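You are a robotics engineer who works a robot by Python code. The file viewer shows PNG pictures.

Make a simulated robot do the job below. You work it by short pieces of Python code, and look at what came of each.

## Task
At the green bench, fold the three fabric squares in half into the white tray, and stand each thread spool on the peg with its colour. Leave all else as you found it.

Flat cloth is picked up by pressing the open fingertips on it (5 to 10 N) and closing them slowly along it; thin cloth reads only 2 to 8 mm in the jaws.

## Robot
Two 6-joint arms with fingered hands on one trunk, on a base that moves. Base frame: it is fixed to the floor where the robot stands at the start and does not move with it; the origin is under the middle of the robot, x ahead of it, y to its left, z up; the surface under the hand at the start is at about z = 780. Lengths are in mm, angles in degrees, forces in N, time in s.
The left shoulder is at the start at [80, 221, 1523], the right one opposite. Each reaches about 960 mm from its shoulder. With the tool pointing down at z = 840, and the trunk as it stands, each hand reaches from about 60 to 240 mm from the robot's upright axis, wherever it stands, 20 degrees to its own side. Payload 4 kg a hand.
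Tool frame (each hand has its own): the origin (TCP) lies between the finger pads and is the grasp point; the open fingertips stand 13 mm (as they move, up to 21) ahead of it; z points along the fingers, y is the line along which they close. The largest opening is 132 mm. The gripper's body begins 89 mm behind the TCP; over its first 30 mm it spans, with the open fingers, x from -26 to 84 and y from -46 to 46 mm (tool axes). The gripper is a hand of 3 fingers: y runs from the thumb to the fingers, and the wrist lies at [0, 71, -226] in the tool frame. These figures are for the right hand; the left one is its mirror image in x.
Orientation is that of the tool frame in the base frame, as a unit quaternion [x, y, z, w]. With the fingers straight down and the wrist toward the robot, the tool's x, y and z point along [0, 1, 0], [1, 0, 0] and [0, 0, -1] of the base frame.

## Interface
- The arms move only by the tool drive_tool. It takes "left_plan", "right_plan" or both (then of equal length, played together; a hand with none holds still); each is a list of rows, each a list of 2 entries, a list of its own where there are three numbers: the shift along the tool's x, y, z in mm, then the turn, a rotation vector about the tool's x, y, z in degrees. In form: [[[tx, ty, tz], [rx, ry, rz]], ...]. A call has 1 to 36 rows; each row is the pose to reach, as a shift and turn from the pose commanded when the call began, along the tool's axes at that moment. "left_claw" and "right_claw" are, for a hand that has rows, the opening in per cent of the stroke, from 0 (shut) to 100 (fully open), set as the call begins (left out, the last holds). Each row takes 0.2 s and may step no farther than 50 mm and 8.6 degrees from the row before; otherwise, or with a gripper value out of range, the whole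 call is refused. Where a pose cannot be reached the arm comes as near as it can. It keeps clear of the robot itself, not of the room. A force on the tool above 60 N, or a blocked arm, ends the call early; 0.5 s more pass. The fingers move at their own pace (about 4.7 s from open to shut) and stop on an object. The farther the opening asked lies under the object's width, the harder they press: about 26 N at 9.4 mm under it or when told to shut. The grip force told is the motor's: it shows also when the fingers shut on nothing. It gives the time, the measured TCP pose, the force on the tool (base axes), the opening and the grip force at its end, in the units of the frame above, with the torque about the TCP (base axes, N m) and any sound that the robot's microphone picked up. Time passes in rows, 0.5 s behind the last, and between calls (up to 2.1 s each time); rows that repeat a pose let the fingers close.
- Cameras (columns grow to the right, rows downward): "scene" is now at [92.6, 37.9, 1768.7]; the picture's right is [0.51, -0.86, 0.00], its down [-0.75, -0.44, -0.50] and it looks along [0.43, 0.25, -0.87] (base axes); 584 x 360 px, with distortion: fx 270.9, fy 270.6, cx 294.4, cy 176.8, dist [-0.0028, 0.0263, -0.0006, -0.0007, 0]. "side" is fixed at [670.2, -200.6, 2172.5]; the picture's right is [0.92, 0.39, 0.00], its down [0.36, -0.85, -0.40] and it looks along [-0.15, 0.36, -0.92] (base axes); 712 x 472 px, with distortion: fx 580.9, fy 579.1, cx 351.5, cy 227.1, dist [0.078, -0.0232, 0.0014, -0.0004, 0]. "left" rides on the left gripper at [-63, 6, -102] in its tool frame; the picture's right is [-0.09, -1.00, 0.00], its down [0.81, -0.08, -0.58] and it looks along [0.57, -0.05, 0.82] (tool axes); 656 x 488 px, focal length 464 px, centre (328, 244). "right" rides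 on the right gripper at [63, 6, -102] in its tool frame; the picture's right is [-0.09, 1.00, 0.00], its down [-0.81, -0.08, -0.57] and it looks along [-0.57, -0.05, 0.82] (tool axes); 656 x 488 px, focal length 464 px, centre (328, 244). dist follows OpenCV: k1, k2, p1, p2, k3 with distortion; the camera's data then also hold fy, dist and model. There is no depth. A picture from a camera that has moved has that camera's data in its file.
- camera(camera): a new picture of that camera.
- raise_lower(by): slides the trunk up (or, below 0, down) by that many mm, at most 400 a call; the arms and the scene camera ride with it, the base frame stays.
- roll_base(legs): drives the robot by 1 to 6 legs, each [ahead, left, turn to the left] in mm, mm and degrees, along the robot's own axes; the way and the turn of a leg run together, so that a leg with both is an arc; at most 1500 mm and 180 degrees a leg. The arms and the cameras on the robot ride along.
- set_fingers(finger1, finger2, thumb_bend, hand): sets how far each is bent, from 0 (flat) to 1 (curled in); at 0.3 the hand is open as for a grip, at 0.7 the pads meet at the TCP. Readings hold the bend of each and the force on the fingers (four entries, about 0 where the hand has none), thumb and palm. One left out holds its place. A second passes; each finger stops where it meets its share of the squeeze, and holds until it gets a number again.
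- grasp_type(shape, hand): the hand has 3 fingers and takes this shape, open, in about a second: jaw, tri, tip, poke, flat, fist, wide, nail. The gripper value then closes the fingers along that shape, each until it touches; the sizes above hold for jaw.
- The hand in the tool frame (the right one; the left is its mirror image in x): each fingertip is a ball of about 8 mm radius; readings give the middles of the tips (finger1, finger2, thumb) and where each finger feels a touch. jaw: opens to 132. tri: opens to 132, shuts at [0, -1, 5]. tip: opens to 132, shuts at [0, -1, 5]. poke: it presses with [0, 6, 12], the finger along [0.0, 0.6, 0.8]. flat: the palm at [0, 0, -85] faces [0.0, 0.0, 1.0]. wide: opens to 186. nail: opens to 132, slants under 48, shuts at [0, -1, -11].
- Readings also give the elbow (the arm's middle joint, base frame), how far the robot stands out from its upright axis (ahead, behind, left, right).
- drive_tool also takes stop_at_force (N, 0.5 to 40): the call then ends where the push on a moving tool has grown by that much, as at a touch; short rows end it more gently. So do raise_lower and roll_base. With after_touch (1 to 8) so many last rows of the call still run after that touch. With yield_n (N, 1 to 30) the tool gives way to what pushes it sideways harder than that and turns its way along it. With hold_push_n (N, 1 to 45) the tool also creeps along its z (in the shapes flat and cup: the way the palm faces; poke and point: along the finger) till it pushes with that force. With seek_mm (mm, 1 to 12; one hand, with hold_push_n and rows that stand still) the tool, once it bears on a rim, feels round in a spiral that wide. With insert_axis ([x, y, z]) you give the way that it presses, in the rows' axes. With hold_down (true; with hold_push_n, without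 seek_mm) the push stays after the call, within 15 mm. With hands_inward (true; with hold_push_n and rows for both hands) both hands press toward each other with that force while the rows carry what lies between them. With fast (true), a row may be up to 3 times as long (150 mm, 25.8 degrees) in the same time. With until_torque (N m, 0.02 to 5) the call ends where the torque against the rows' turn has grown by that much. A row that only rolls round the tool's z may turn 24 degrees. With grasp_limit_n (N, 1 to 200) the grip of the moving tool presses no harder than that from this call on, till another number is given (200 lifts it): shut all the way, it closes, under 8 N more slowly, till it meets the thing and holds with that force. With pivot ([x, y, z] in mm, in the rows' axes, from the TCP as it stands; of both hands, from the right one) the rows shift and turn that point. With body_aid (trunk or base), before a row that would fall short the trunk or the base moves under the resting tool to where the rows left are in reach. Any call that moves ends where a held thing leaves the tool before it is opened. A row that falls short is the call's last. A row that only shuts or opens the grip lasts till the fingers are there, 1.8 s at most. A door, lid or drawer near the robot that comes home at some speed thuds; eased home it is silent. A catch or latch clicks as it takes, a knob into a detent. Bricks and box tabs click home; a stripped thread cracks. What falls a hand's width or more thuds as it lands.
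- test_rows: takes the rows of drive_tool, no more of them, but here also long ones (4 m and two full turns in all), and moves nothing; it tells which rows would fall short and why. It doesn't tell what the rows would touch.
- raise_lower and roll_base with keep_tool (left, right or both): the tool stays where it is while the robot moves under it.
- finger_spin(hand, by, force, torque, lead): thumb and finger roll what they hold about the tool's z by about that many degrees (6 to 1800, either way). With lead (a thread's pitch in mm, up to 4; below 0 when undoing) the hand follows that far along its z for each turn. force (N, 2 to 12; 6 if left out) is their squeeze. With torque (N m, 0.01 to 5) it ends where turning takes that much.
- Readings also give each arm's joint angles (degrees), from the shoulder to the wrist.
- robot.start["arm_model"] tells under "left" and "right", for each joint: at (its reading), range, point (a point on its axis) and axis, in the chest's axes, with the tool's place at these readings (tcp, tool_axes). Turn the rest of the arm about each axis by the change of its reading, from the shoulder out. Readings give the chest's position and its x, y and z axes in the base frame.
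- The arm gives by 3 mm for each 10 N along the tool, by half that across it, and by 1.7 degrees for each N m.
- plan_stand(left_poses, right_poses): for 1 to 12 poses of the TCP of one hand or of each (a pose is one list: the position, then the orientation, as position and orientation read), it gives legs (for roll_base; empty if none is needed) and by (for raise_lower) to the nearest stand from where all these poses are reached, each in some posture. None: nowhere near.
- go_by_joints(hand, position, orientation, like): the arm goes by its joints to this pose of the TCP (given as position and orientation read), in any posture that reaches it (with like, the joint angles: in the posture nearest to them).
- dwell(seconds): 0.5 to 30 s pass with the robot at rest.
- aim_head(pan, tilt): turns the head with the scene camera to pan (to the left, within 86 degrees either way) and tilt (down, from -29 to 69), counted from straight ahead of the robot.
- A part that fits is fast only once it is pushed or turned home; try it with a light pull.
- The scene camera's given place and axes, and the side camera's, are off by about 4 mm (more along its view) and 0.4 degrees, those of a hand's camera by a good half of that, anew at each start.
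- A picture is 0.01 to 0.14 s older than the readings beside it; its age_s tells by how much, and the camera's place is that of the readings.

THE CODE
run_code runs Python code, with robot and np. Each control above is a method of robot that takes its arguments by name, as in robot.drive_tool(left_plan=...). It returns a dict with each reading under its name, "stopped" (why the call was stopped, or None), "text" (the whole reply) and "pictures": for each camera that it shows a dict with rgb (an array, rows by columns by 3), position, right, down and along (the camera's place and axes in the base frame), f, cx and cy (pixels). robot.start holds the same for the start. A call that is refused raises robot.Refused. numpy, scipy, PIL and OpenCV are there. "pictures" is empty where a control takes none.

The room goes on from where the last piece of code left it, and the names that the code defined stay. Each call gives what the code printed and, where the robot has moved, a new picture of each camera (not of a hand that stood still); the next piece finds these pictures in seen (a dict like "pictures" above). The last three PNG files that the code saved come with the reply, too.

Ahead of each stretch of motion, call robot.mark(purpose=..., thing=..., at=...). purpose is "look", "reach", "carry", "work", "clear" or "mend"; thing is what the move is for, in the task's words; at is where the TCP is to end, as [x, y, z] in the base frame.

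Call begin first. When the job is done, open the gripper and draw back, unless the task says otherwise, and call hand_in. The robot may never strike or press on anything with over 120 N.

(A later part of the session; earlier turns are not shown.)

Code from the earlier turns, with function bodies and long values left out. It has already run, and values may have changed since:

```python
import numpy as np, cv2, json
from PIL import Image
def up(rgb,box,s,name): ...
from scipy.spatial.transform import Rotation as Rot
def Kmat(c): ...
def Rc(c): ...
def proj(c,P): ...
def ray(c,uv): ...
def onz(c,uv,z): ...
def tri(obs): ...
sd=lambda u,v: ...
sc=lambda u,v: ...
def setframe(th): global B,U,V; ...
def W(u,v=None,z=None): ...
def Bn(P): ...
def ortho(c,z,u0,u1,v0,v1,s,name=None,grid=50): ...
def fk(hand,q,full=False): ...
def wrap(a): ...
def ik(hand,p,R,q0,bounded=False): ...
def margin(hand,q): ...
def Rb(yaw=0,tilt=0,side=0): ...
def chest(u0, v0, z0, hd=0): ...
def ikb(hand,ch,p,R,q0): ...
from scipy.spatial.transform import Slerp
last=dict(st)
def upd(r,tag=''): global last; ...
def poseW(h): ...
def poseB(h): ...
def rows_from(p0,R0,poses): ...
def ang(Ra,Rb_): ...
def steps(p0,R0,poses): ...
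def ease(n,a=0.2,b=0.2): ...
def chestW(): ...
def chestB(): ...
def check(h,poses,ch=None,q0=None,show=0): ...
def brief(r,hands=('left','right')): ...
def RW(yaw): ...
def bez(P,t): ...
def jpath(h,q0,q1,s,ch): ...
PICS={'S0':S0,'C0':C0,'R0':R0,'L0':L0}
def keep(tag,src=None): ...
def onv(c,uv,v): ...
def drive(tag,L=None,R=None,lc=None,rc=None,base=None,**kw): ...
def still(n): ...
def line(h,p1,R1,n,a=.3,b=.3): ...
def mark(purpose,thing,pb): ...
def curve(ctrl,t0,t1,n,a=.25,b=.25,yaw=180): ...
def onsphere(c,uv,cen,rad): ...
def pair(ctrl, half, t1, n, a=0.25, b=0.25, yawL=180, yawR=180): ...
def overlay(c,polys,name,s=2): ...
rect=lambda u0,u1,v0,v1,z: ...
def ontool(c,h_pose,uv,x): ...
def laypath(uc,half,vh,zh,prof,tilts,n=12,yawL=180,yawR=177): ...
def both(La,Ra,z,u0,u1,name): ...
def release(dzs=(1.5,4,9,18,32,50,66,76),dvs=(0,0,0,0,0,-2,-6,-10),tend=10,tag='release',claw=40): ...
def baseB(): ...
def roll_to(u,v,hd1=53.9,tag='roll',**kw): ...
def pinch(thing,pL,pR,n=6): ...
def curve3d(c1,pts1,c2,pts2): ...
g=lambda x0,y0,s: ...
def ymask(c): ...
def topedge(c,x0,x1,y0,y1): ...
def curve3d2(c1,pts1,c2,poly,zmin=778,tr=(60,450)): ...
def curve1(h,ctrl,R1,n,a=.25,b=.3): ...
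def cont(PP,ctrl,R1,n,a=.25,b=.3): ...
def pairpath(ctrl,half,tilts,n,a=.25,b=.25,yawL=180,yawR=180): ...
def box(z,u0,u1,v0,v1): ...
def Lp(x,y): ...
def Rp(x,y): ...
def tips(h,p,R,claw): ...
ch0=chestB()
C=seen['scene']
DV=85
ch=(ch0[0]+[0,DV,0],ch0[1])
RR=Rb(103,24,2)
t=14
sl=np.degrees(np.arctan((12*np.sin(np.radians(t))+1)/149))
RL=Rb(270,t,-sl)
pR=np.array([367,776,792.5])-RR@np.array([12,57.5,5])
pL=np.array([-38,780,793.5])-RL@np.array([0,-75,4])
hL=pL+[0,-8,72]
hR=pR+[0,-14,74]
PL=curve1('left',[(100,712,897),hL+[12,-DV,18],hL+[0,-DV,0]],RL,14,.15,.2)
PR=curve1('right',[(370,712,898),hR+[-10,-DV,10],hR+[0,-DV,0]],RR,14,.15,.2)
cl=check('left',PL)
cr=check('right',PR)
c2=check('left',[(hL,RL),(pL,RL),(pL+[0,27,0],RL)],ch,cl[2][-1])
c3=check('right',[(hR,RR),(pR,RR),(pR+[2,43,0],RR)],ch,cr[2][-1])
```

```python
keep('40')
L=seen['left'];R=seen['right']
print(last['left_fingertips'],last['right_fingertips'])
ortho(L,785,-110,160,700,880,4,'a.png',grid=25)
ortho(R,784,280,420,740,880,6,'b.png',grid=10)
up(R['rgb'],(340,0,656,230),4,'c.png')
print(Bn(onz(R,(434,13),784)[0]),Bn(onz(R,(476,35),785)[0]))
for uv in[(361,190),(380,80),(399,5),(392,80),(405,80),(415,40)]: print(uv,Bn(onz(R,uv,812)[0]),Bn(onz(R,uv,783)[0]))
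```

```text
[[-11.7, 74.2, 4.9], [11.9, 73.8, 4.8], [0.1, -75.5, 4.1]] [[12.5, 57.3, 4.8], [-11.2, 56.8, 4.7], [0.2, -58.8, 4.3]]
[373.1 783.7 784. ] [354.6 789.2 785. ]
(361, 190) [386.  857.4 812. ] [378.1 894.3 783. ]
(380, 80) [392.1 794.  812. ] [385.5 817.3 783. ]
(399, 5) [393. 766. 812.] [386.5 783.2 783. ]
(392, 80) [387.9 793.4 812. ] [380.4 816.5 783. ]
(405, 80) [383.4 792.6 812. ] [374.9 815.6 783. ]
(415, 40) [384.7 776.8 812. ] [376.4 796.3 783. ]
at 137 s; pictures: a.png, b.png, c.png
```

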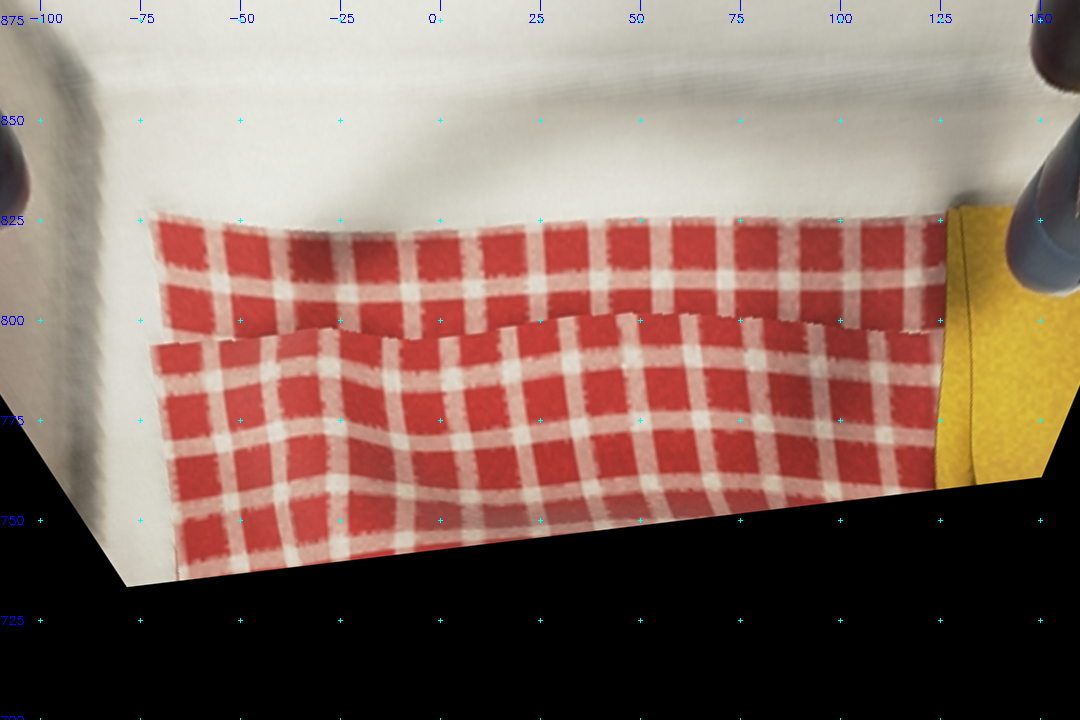

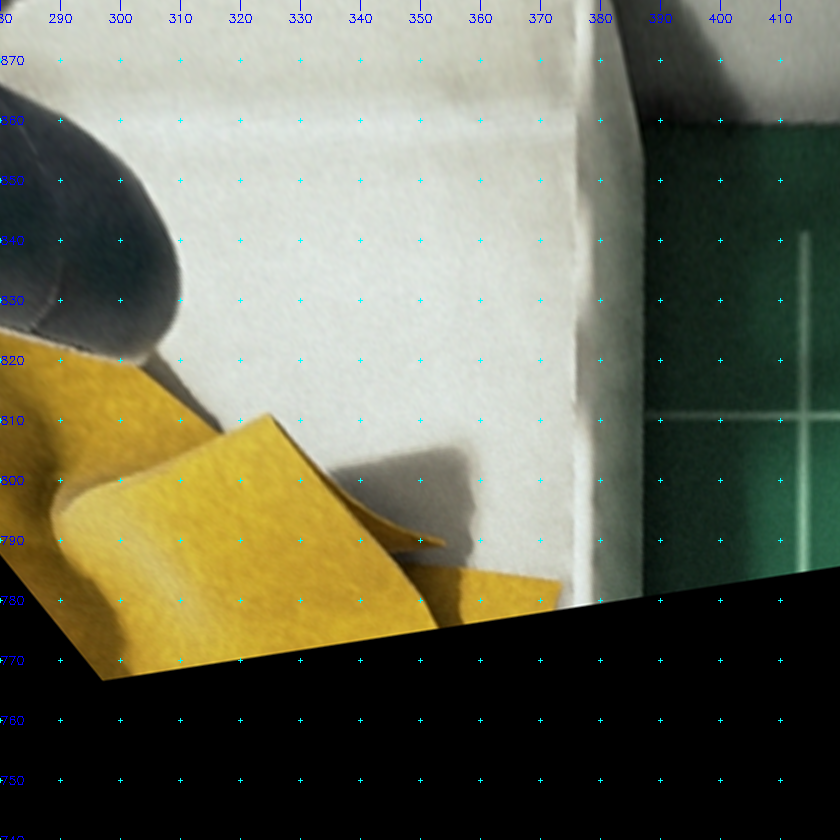

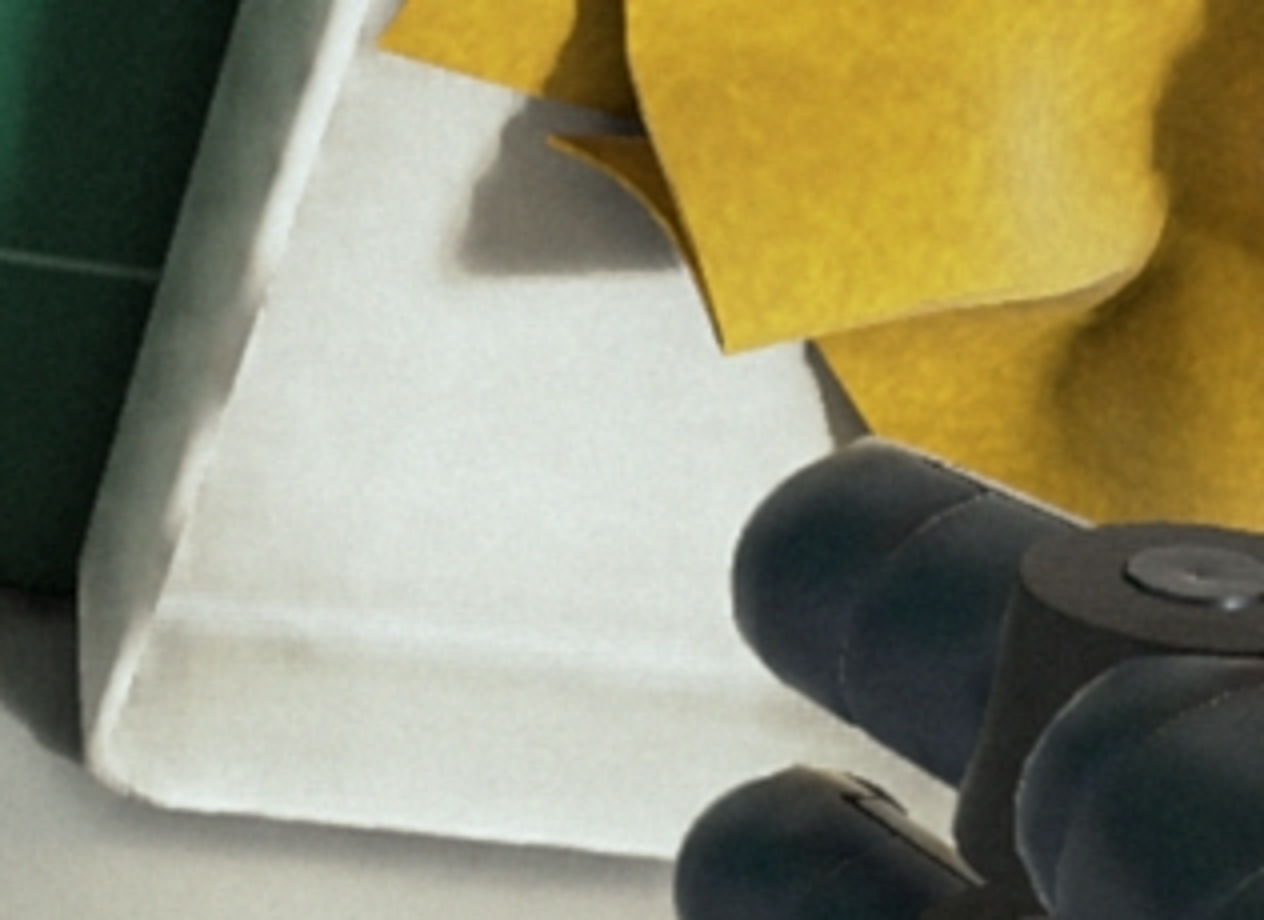

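```python
pR=np.array([366,775,797.])-RR@np.array([12.5,57.3,4.8])
pL=np.array([-43,780,799.])-RL@np.array([0,-75.5,4.1])
PL=curve1('left',[pL+[0,-3,35],pL],RL,7,.2,.5);PR=curve1('right',[pR+[0,-2,40],pR],RR,7,.2,.5)
print(check('left',PL)[:2],check('right',PR)[:2])
mark('mend','yellow fabric square',pR)
r=drive('down',PL,PR);brief(r)
if not r['stopped']:
    r=upd(robot.drive_tool(left_plan=still(4),right_plan=still(4),hold_push_n=4),'press');brief(r)
    print({k:v for k,v in r.items() if 'touch' in k or 'finger' in k})
```

```text
(np.float64(27.5), np.float64(0.0)) (np.float64(36.1), np.float64(0.0))
stopped: None t 138.4 base [275.5, -90.6, 54.2] chest z 1403.5
left [ 32.4 779.6 804.3] z [  2.  24. -97.] yaw -89.7 F [-0.5  0.2  0.1] w 131.4 grip 0.0 q [-5.0, 28.9, 0.0, 56.2, -40.7, -78.6, -73.7]
right [419.4 796.3 809.1] z [ -3.  40. -91.] yaw 101.8 F [ 0.1 -0.   0.4] w 99.0 grip 0.0 q [-14.7, 25.2, 0.0, 59.8, -47.8, -70.8, -68.0]
stopped: None t 139.8 base [275.5, -90.6, 54.2] chest z 1403.5
left [ 32.9 780.8 799.2] z [  2.  24. -97.] yaw -89.8 F [ 0.1 -0.4  0.5] w 131.4 grip 0.1 q [-5.1, 29.6, 0.0, 54.1, -41.0, -77.6, -72.8]
right [419.5 798.3 806.2] z [ -3.  40. -92.] yaw 102.0 F [ 1.  -2.1  4.2] w 99.0 grip 0.0 q [-14.5, 25.8, 0.0, 58.4, -47.7, -70.0, -67.7]
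{'left_finger_force': 0.1, 'left_finger forces': [0.0, 0.1, 0.0, 0.0, 0.0, 0.1], 'left_fingertips': [[-11.7, 74.2, 4.9], [11.9, 73.8, 4.8], [0.1, -75.5, 4.1]], 'right_finger_force': 0.0, 'right_finger forces': [3.8, 0.1, 0.0, 0.1, 0.1, 0.0], 'right_fingertips': [[12.1, 58.0, 5.3], [-11.2, 56.8, 4.7], [0.2, -58.8, 4.3]], 'right_touch': [[16.0, 60.5, 13.3], None, None]}
at 140 s; pictures: scene, right, left, side
```

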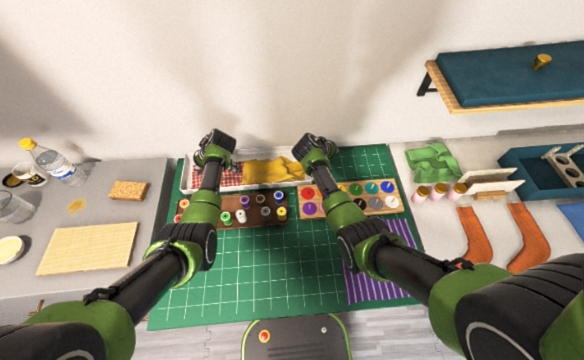

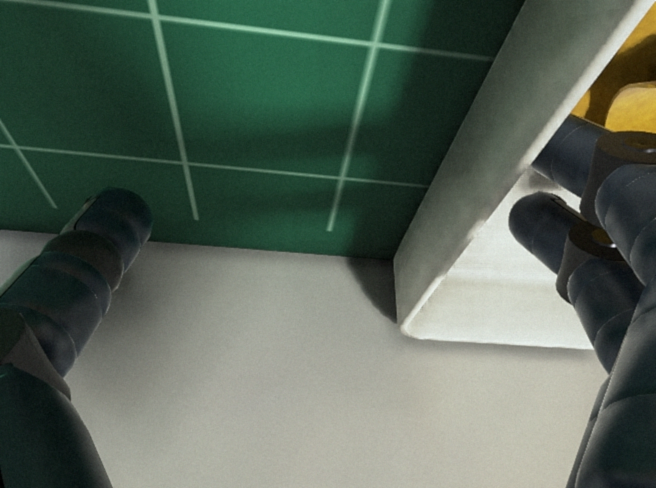

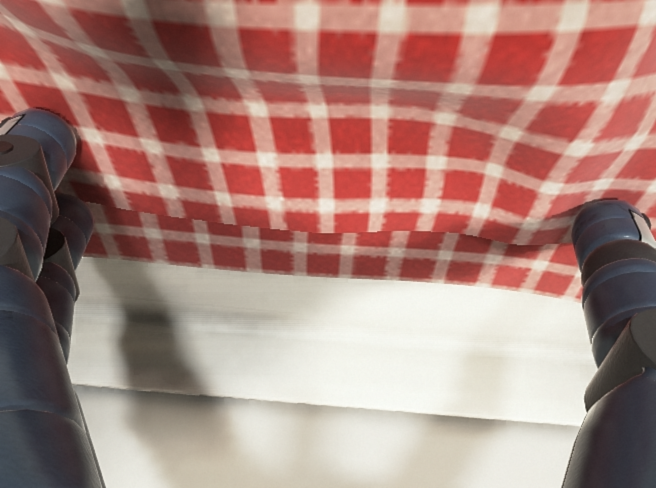

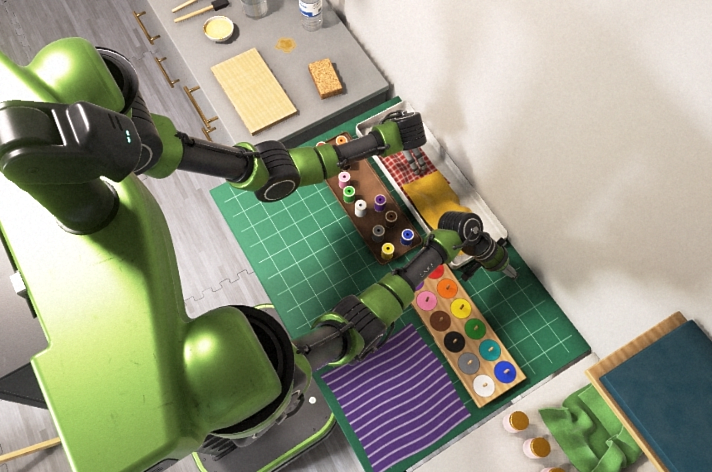

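```python
pl,Rl=poseB('left');pr,Rr=poseB('right')
e=[0,0]+list(ease(8,.3,.3))
PL=[(pl+np.array([0,27,0])*s,Rl) for s in e];PR=[(pr+np.array([3,41,0])*s,Rr) for s in e]
mark('mend','yellow fabric square',PR[-1][0])
r=drive('stroke',PL,PR,hold_push_n=4);brief(r)
print({k:v for k,v in r.items() if 'touch' in k or 'finger' in k})
```

```text
stopped: None t 142.5 base [275.5, -90.6, 54.2] chest z 1403.5
left [ 33.2 808.2 799.5] z [  2.  24. -97.] yaw -90.2 F [-0.5 -0.6  1. ] w 132.0 grip 0.0 q [-4.8, 36.2, 0.0, 43.0, -41.6, -73.9, -70.2]
right [422.8 839.  806.5] z [ -3.  40. -92.] yaw 102.0 F [-0.5 -2.1  1.8] w 99.6 grip 0.0 q [-13.1, 34.9, 0.0, 43.4, -49.4, -65.1, -63.9]
{'left_finger_force': 0.0, 'left_finger forces': [0.0, 0.0, 0.0, 0.0, 0.1, 0.0], 'left_fingertips': [[-12.1, 75.6, 4.7], [11.9, 73.8, 4.8], [0.1, -75.5, 4.1]], 'right_finger_force': 0.0, 'right_finger forces': [2.1, 0.1, 0.0, 0.1, 0.1, 0.1], 'right_fingertips': [[12.1, 58.0, 5.3], [-11.2, 56.8, 4.7], [0.2, -58.8, 4.3]], 'right_touch': [[16.1, 61.2, 13.7], None, None]}
at 142 s; pictures: scene, right, left, side
```

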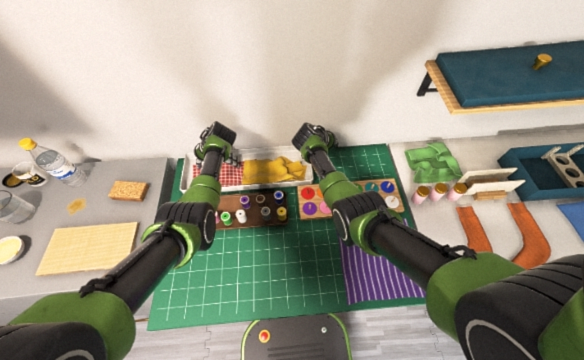

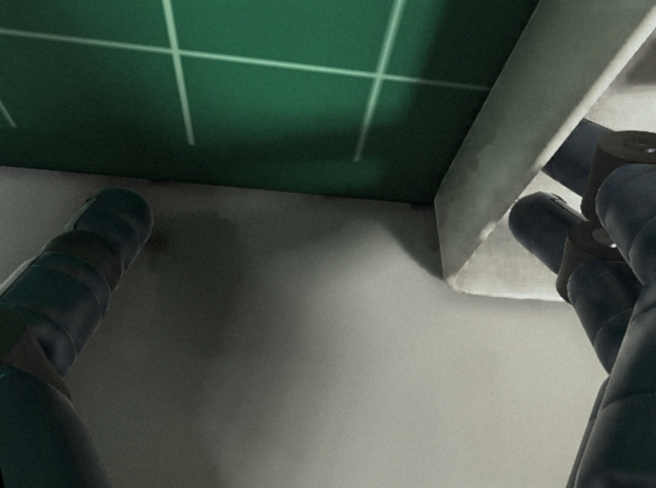

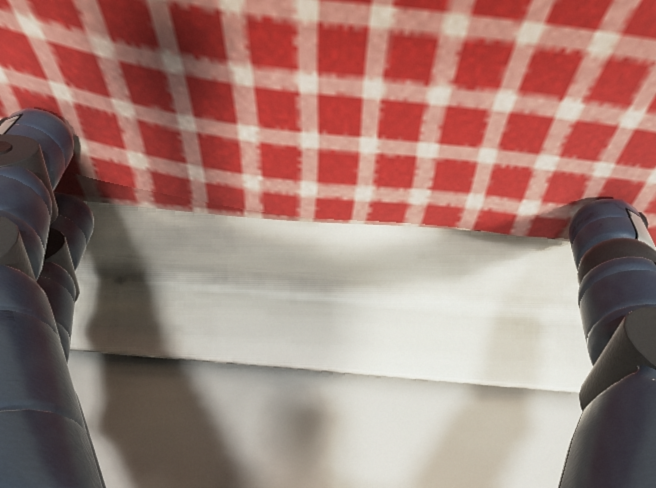

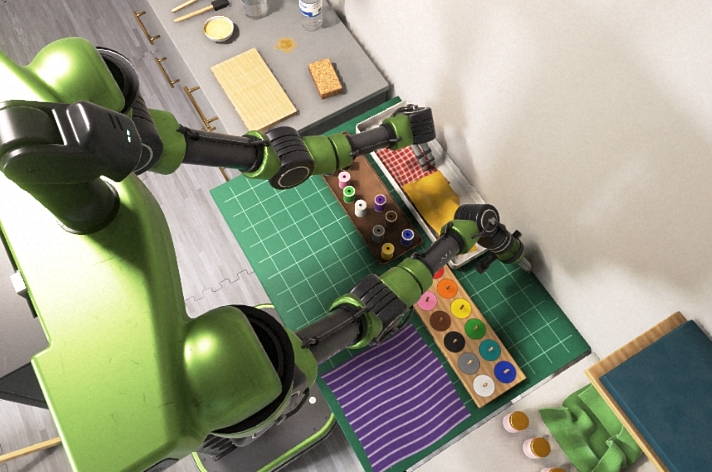

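```python
keep('41')
L=seen['left'];R=seen['right'];C=seen['scene']
ortho(L,785,-110,160,700,880,4,'a.png',grid=25)
up(C['rgb'],(225,135,335,200),10,'b.png')
up(R['rgb'],(440,0,656,300),3,'c.png')
```

```text
at 142 s; pictures: a.png, b.png, c.png
```

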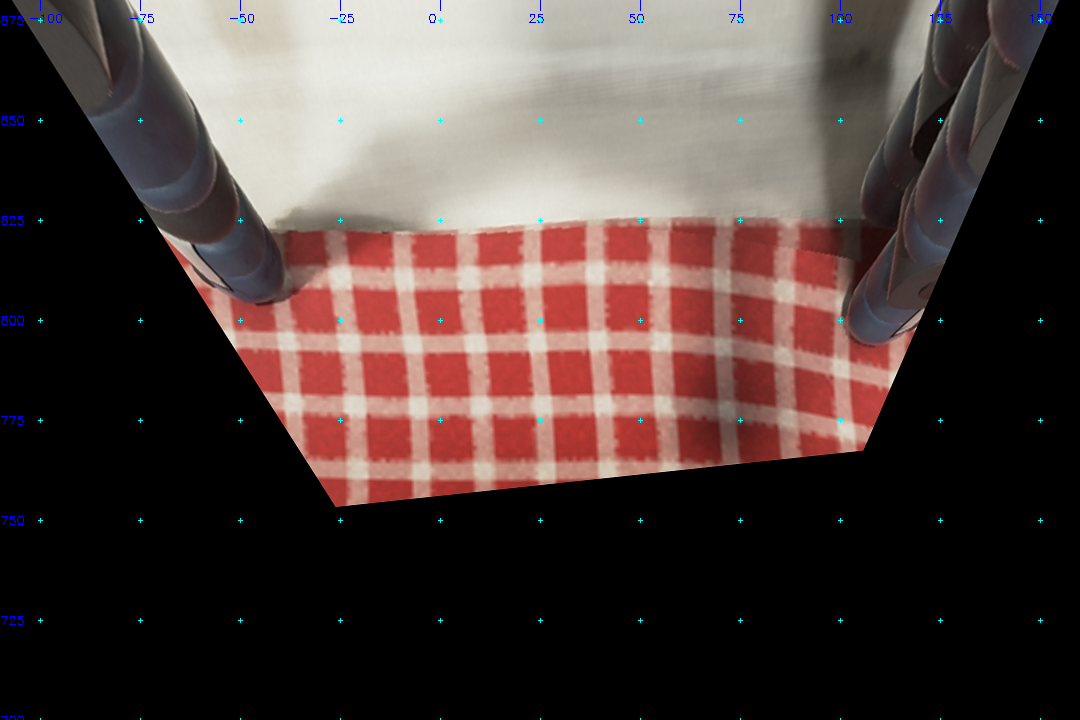

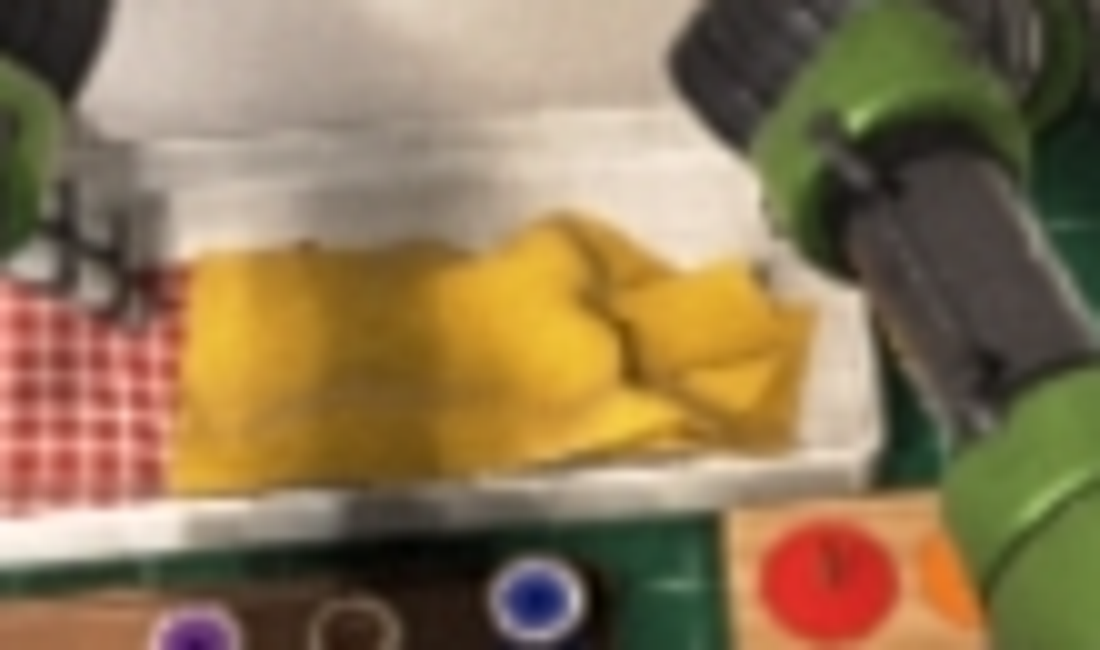

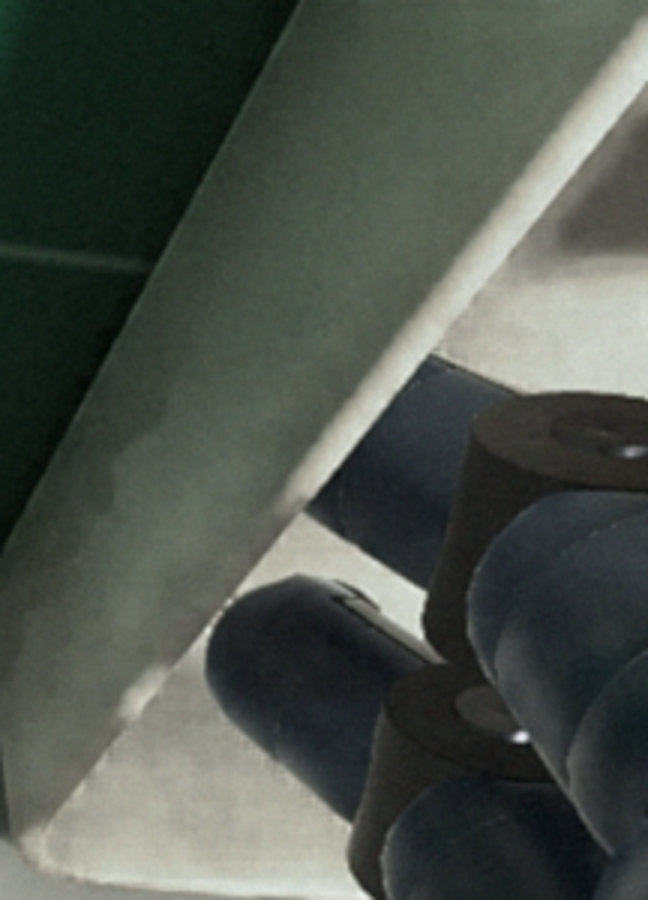

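```python
a=ortho(PICS['C40'],786,250,420,690,860,4,None);b=ortho(PICS['C41'],786,250,420,690,860,4,None)
Image.fromarray(np.hstack([a,b])).save('a.png')
R40=PICS['R40'];R39=PICS['R39'];L39=PICS['L39'];R38=PICS['R38']
print(Bn(onz(R40,(434.5,12),786)[0]),Bn(onz(R38,(208.5,15),786)[0]),Bn(onz(L39,Lp(518,605),786)[0]))
print(Bn(onz(R39,Rp(665,3),786)[0]),Bn(onz(L39,Lp(230,586),786)[0]),Bn(onz(L39,Lp(415,600),786)[0]))
P,e=tri([(R40,(434.5,12)),(R38,(208.5,15)),(L39,Lp(518,605))]);print(Bn(P),e)
```

```text
[373.7 782.1 786. ] [374.6 781.8 786. ] [371.  785.4 786. ]
[363.2 739.  786. ] [358.2 731.3 786. ] [366.8 765.5 786. ]
[373.5 784.7 783.2] [array([-2.7,  2.2]), array([-2.2,  2.9]), array([-2.1, -0.8])]
at 142 s; pictures: a.png
```

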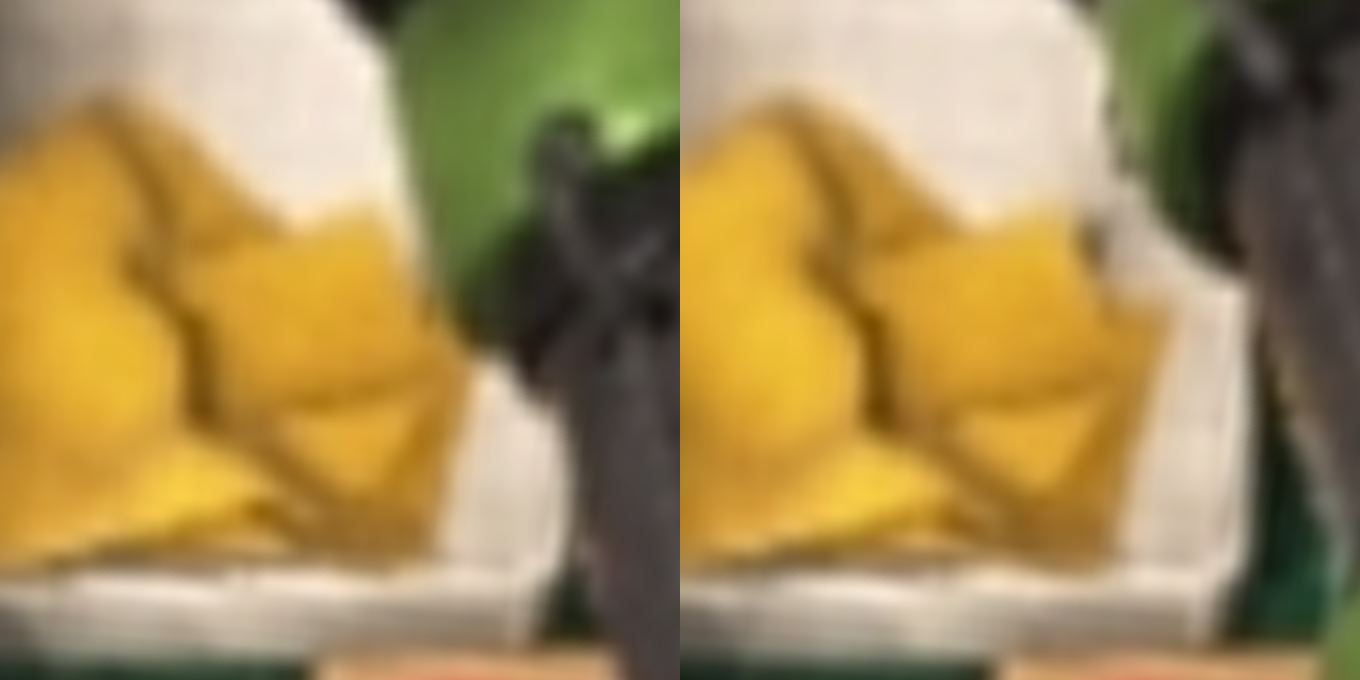

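```python
tipR=np.array([12.3,57.6,5.0])
pR=np.array([369.5,765,797.])-RR@tipR
pr,Rr=poseB('right')
PR=curve1('right',[pr+[0,-3,26],pR+[0,6,30],pR],RR,15,.25,.4)
pl,Rl=poseB('left')
PL=curve1('left',[pl+[0,-8,95],(90,770,915),(170,735,910)],Rb(185,12),15,.15,.2)
# keep the left hand from turning until it has risen
sl=Slerp([0,1],Rot.from_matrix([Rl,Rb(187,12)]));w=np.r_[0,0.02,0.07,np.linspace(.15,.94,10),.985,1]
PL=[(p,sl(min(1,s)).as_matrix()) for (p,_),s in zip(PL,w)]
print(check('left',PL)[:2],check('right',PR)[:2],steps(pl,Rl,PL))
for (p,R_),(p2,R2) in zip(PL,PR): print(tips('left',p,R_,100)[[1,2]].round().tolist(),(p2+R2@tipR).round(1))
```

```text
(np.float64(17.5), np.float64(0.0)) (np.float64(40.0), np.float64(0.0)) (np.float64(16.83362472370801), np.float64(7.30083902511819))
[[107.0, 820.0, 806.0], [-42.0, 809.0, 800.0]] [368.9 817.8 795.6]
[[108.0, 817.0, 819.0], [-41.0, 809.0, 814.0]] [369.  816.8 799. ]
[[111.0, 809.0, 834.0], [-38.0, 812.0, 832.0]] [369.  814.5 803.7]
[[116.0, 797.0, 848.0], [-32.0, 817.0, 850.0]] [369.  810.3 808.6]
[[122.0, 783.0, 860.0], [-23.0, 821.0, 867.0]] [369.1 805.1 812.4]
[[128.0, 768.0, 871.0], [-10.0, 824.0, 882.0]] [369.1 799.2 815. ]
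[[136.0, 753.0, 879.0], [6.0, 826.0, 894.0]] [369.2 792.9 816.4]
[[145.0, 738.0, 885.0], [25.0, 826.0, 904.0]] [369.3 786.5 816.5]
[[153.0, 724.0, 889.0], [46.0, 826.0, 911.0]] [369.4 780.2 815.1]
[[161.0, 710.0, 891.0], [68.0, 824.0, 916.0]] [369.4 774.4 812.2]
[[169.0, 697.0, 892.0], [92.0, 822.0, 920.0]] [369.5 770.2 808.3]
[[176.0, 685.0, 892.0], [116.0, 818.0, 921.0]] [369.5 767.5 804.3]
[[182.0, 674.0, 891.0], [140.0, 814.0, 922.0]] [369.5 766.1 801. ]
[[188.0, 668.0, 891.0], [154.0, 811.0, 922.0]] [369.5 765.3 798.5]
[[191.0, 666.0, 890.0], [161.0, 809.0, 922.0]] [369.5 765.  797. ]
at 142 s; pictures: none, as the robot has not moved
```

```python
mark('mend','yellow fabric square',pR)
r=drive('redo',PL,PR,lc=40);brief(r)
if not r['stopped']:
    r=upd(robot.drive_tool(right_plan=still(4),hold_push_n=7),'press');brief(r,('right',))
    print({k:v for k,v in r.items() if k.startswith('right') and ('touch' in k or 'finger' in k)})
    pr,Rr=poseB('right');print(pr+Rr@np.array(r['right_fingertips'][0]))
    Lc=robot.camera(camera='left')['pictures']['left'];PICS['L42']=Lc
    ortho(Lc,786,250,420,690,870,5,'a.png',grid=25)
```

```text
stopped: None t 146.1 base [275.5, -90.6, 54.2] chest z 1403.5
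left [169.5 734.5 909.8] z [  1.  21. -98.] yaw -172.8 F [-1.1  0.5 -1.3] w 52.2 grip 0.0 q [-15.9, 13.5, 0.0, 94.5, -19.3, -59.3, -154.3]
right [423.1 785.6 808.5] z [ -3.  41. -91.] yaw 101.8 F [ 0.1 -0.5  0.5] w 99.0 grip 0.1 q [-14.7, 22.9, 0.0, 63.2, -47.8, -71.2, -68.5]
stopped: None t 147.2 base [275.5, -90.6, 54.2] chest z 1403.5
right [423.4 787.6 806. ] z [ -4.  41. -91.] yaw 102.1 F [ 1.1 -2.9  5.3] w 98.7 grip 0.1 q [-14.4, 23.5, 0.0, 61.9, -47.5, -70.4, -68.4]
{'right_finger_force': 0.1, 'right_finger forces': [5.2, 0.0, 0.0, 0.0, 0.0, 0.1], 'right_fingertips': [[12.1, 58.0, 5.3], [-11.2, 56.8, 4.7], [0.2, -58.8, 4.3]], 'right_touch': [[16.0, 61.8, 13.4], None, None]}
[369.2 767.  793. ]
at 147 s; pictures: scene, right, left, side, a.png
```

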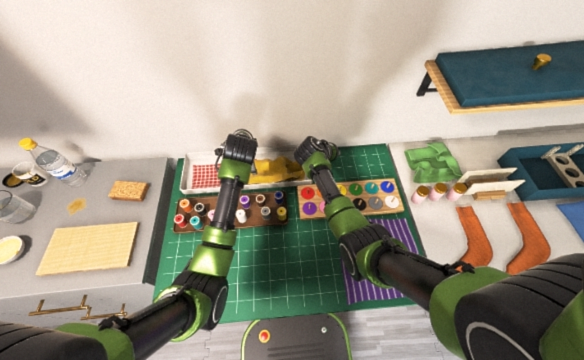

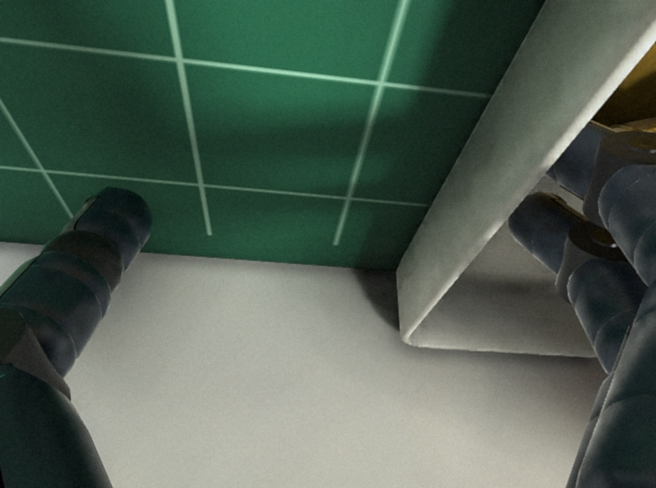

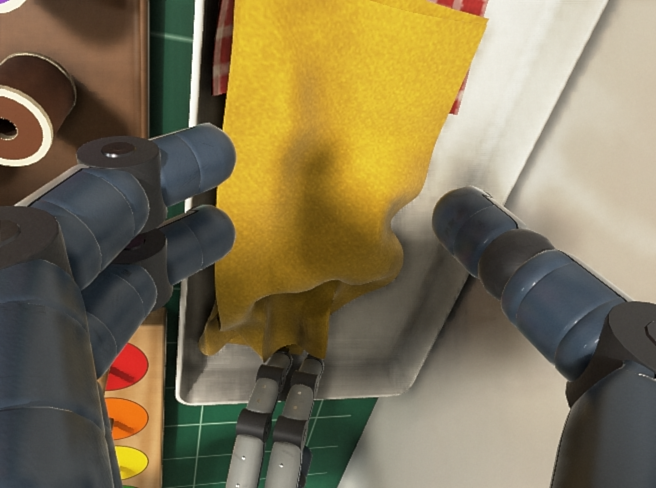

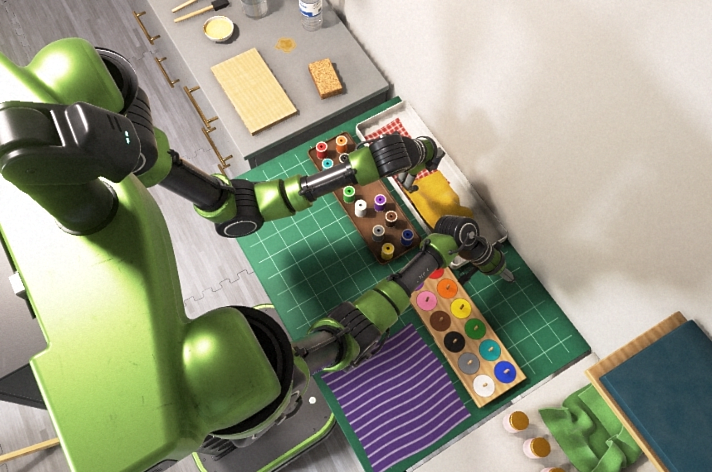

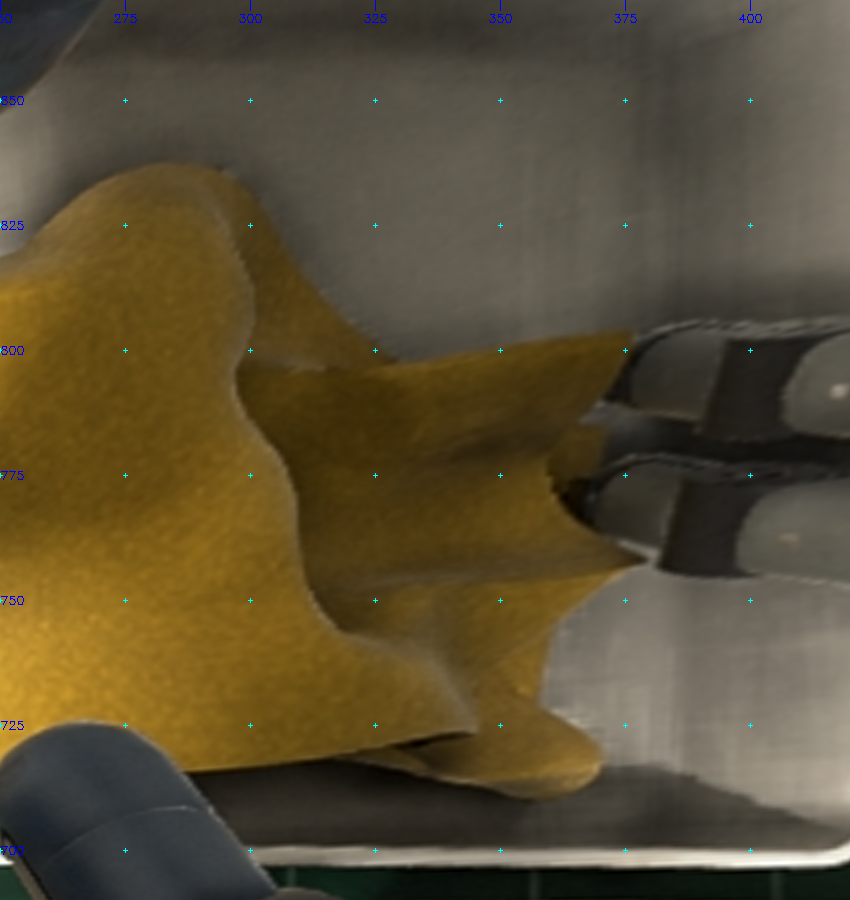

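```python
pr,Rr=poseB('right')
e=ease(9,.3,.3)
PR=[(pr+np.array([min(2.6,45*s*.16),45*s,0]),Rr) for s in e]
mark('mend','yellow fabric square',PR[-1][0])
r=drive('stroke',None,PR,hold_push_n=7.5);brief(r,('right',))
print({k:v for k,v in r.items() if k.startswith('right') and ('touch' in k or 'finger' in k)})
pr,Rr=poseB('right');print(pr+Rr@np.array(r['right_fingertips'][0]))
Lc=robot.camera(camera='left')['pictures']['left'];PICS['L43']=Lc
ortho(Lc,786,200,420,690,870,5,'a.png',grid=25)
```

```text
stopped: None t 149.6 base [275.5, -90.6, 54.2] chest z 1403.5
right [426.1 832.2 807. ] z [ -3.  41. -91.] yaw 101.9 F [ 0.1 -1.2  1.8] w 99.3 grip 0.1 q [-13.1, 32.6, 0.0, 47.2, -49.3, -65.8, -64.6]
{'right_finger_force': 0.1, 'right_finger forces': [1.8, 0.0, 0.0, 0.1, 0.0, 0.1], 'right_fingertips': [[12.7, 56.8, 5.3], [-11.2, 56.8, 4.7], [0.2, -58.8, 4.3]], 'right_touch': [[16.1, 60.2, 14.0], None, None]}
[373.1 811.4 793.6]
at 150 s; pictures: scene, right, side, a.png
```

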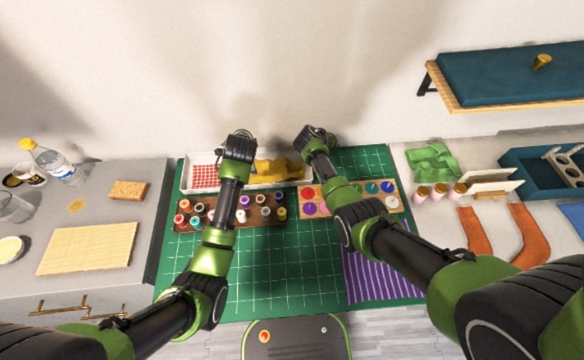

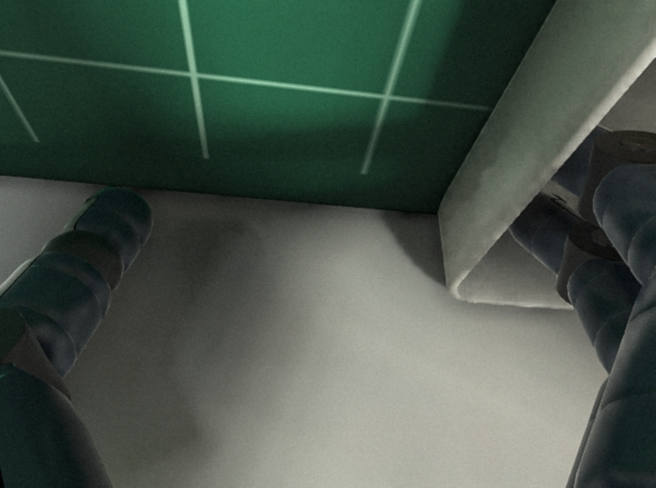

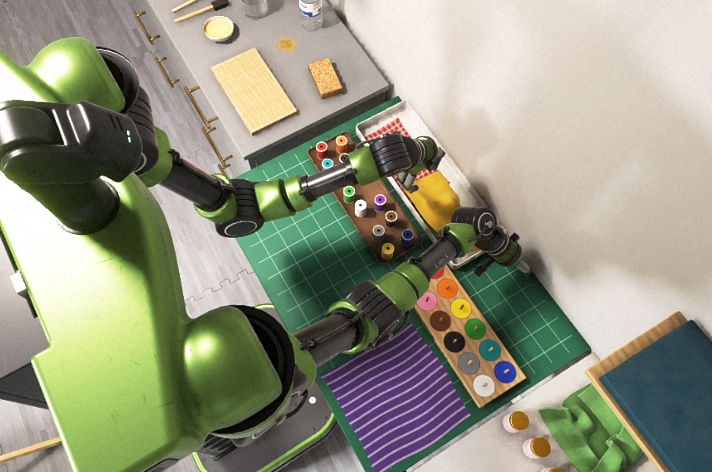

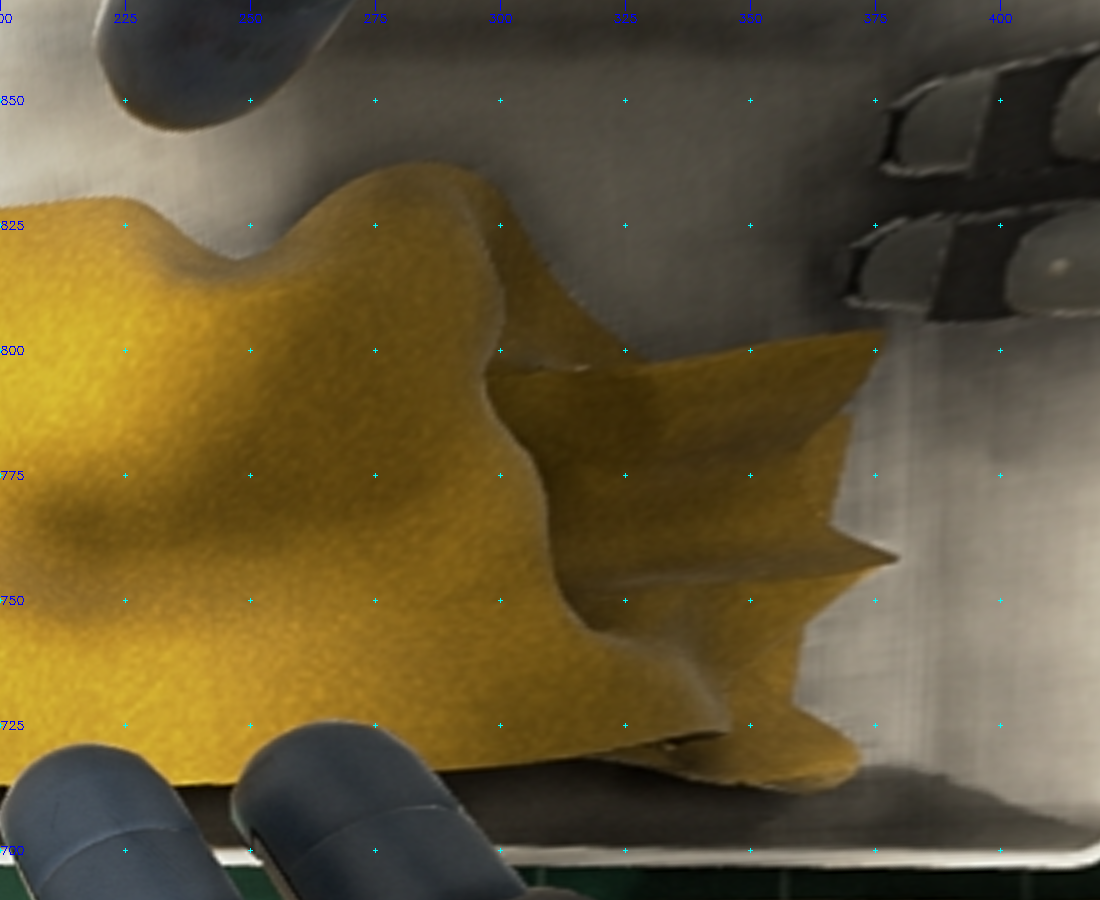

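```python
ortho(PICS['L43'],790,110,400,690,870,4,'a.png',grid=25)
pr,Rr=poseB('right');pl,Rl=poseB('left')
for yw,t in((180,0),(183,0),(186,0),(183,4)):
    print('L',yw,t,check('left',[((160,783,850),Rb(yw,t)),((160,783,798),Rb(yw,t))])[::2])
q=check('right',curve1('right',[pr+[0,-10,90],(335,785,900),(335,785,850)],Rb(177,5),14))
print(q[:2],q[2][-1])
for v,z,t in((783,900,8),(800,1020,15),(822,1020,25),(822,1020,30),(760,950,15),(712,905,10),(712,905,15),(760,880,15),(805,812,25),(810,812,30)):
    a=check('left',[((148,v,z),Rb(182,t))]);b=check('right',[((350,v,z),Rb(177,t))],q0=q[2][-1])
    print(v,z,t,a[:2],a[2][0],b[:2],b[2][0])
```

```text
L 180 0 (np.float64(5.4), [array([ -11.2,   27.6,    0. ,   66.6,   -8.5,  -54.9, -166.6]), array([ -11.2,   28.8,    0. ,   55.8,   -9.8,  -45.5, -164.6])])
L 183 0 (np.float64(9.5), [array([ -11.6,   27.7,    0. ,   66.3,  -11. ,  -55.4, -162.5]), array([ -11.6,   29. ,    0. ,   55.5,  -12.7,  -46.1, -160. ])])
L 186 0 (np.float64(13.5), [array([ -12. ,   27.9,    0. ,   66. ,  -13.5,  -56. , -158.5]), array([ -12. ,   29.2,    0. ,   55.1,  -15.5,  -46.8, -155.4])])
L 183 4 (np.float64(10.6), [array([ -11.9,   24.9,    0. ,   69.8,  -12.5,  -52.3, -161.4]), array([ -11.9,   26. ,    0. ,   59.3,  -14.5,  -43.2, -158.4])])
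(np.float64(18.6), np.float64(0.0)) [ -17.3   26.9    0.    66.6  -18.4  -51.8 -153.4]
783 900 8 (np.float64(6.8), np.float64(0.0)) [ -10.8   22.3    0.    81.1  -10.8  -56.5 -165.2] (np.float64(14.9), np.float64(0.0)) [ -16.2   24.1    0.    78.4  -16.9  -57.3 -157.1]
800 1020 15 (np.float64(4.3), np.float64(0.0)) [ -11.    25.5    0.    94.5  -10.9  -66.  -167.7] (np.float64(11.1), np.float64(0.0)) [ -16.5   27.1    0.    91.9  -17.1  -66.6 -160.9]
822 1020 25 (np.float64(6.7), np.float64(0.0)) [ -11.2   22.5    0.    94.7  -13.9  -53.6 -165.3] (np.float64(14.6), np.float64(0.0)) [ -16.9   24.2    0.    92.1  -21.6  -54.6 -157.4]
822 1020 30 (np.float64(8.5), np.float64(0.0)) [ -11.5   19.7    0.    96.4  -16.1  -47.7 -163.5] (np.float64(17.2), np.float64(0.0)) [ -17.4   21.4    0.    93.9  -24.8  -49.2 -154.8]
760 950 15 (np.float64(7.0), np.float64(0.0)) [ -11.9   16.2    0.    96.2  -12.6  -58.8 -165. ] (np.float64(15.0), np.float64(0.0)) [ -17.9   18.     0.    93.7  -19.4  -60.  -157. ]
712 905 10 (np.float64(8.0), np.float64(0.0)) [ -12.7   10.5    0.    98.   -12.4  -60.  -164. ] (np.float64(16.4), np.float64(0.0)) [ -19.1   12.5    0.    95.5  -19.   -61.5 -155.6]
712 905 15 (np.float64(9.8), np.float64(0.0)) [ -13.2    7.6    0.   100.   -14.5  -54.4 -162.2] (np.float64(18.9), np.float64(0.0)) [ -19.8    9.7    0.    97.5  -22.2  -56.4 -153.1]
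760 880 15 (np.float64(10.2), np.float64(0.0)) [ -11.9   14.2    0.    87.1  -14.5  -48.  -161.8] (np.float64(19.8), np.float64(0.0)) [ -17.9   16.1    0.    84.5  -22.2  -49.7 -152.2]
805 812 25 (np.float64(27.1), np.float64(0.0)) [ -11.6   17.2    0.    67.4  -30.7  -23.1 -144.9] (np.float64(42.1), np.float64(0.0)) [ -17.4   19.3    0.    64.4  -43.3  -26.7 -129.9]
810 812 30 (np.float64(39.9), np.float64(0.0)) [ -11.9   16.     0.    66.5  -43.6  -17.8 -132.1] (np.float64(55.3), np.float64(0.0)) [ -17.7   18.2    0.    63.5  -56.8  -22.7 -116.7]
at 150 s; pictures: a.png
```

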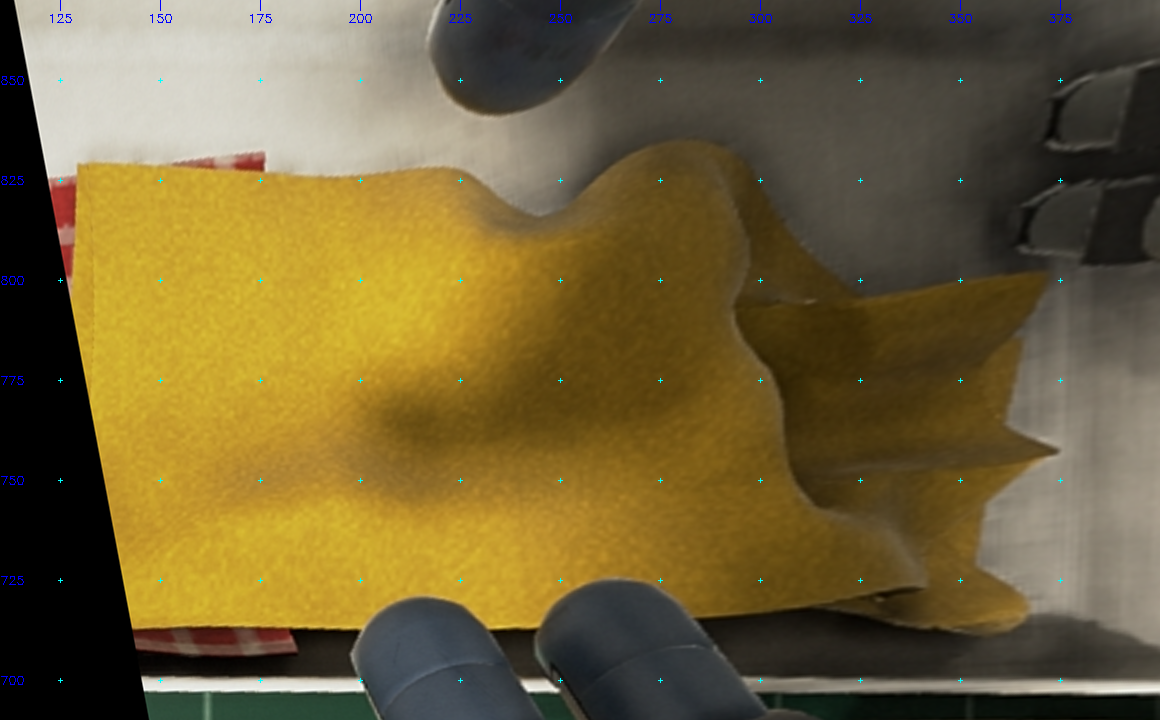

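```python
def rew(PP,R0,R1,w):
    sl=Slerp([0,1],Rot.from_matrix([R0,R1]));return [(p,sl(min(1,max(0,s))).as_matrix()) for (p,_),s in zip(PP,w)]
def outline(h,p,R,claw):
    y=8+claw/100*66;sx=1 if h=='right' else -1
    pts=[[12,y,5],[-12,y,5],[0,-y-1,4],[12,y+12-claw*.1,-11],[-12,y+12-claw*.1,-11],[12,36+claw*.3,-42],[-12,36+claw*.3,-42],[0,-45-claw*.3,-42],[0,-40,-110],[63*sx,6,-102]]
    return np.array([p+R@np.array(t) for t in pts])
n=14
R1=Rb(177,4)
PR=curve1('right',[pr+[0,-22,70],(375,770,905),(334,784,858)],R1,n,.15,.3)
PR=rew(PR,Rr,R1,np.r_[0,.03,np.linspace(.1,.93,10),.98,1])
PL=curve1('left',[(163,770,900),(160,783,850)],Rb(182,1),n,.4,.4)
print(check('left',PL)[:2],check('right',PR)[:2],steps(pr,Rr,PR))
for p,R_ in PR:
    o=outline('right',p,R_,75);print(p,round(o[:,1].max()),round(o[:,2].min()),o[0].round())
```

```text
(np.float64(8.4), np.float64(0.0)) (np.float64(17.8), np.float64(0.0)) (np.float64(13.675259304264287), np.float64(7.080155641183208))
[426.  830.6 812. ] 844 799 [372. 810. 799.]
[425.1 826.6 823. ] 842 810 [372. 804. 810.]
[422.9 821.4 835.4] 842 821 [373. 794. 821.]
[419.1 815.6 847.2] 843 832 [373. 782. 832.]
[413.7 809.3 858.1] 842 843 [372. 770. 843.]
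[406.5 802.6 867.6] 841 852 [370. 759. 852.]
[397.4 795.9 875.2] 839 860 [367. 748. 860.]
[386.3 789.6 880. ] 837 865 [362. 738. 865.]
[373.7 784.6 881.1] 836 867 [356. 730. 867.]
[360.7 781.7 878. ] 838 865 [350. 725. 865.]
[349.2 781.2 871.8] 841 860 [346. 724. 860.]
[341.3 782.1 865.5] 845 855 [345. 724. 855.]
[336.4 783.2 860.7] 847 851 [344. 726. 851.]
[334. 784. 858.] 848 849 [343. 726. 849.]
at 150 s; pictures: none, as the robot has not moved
```

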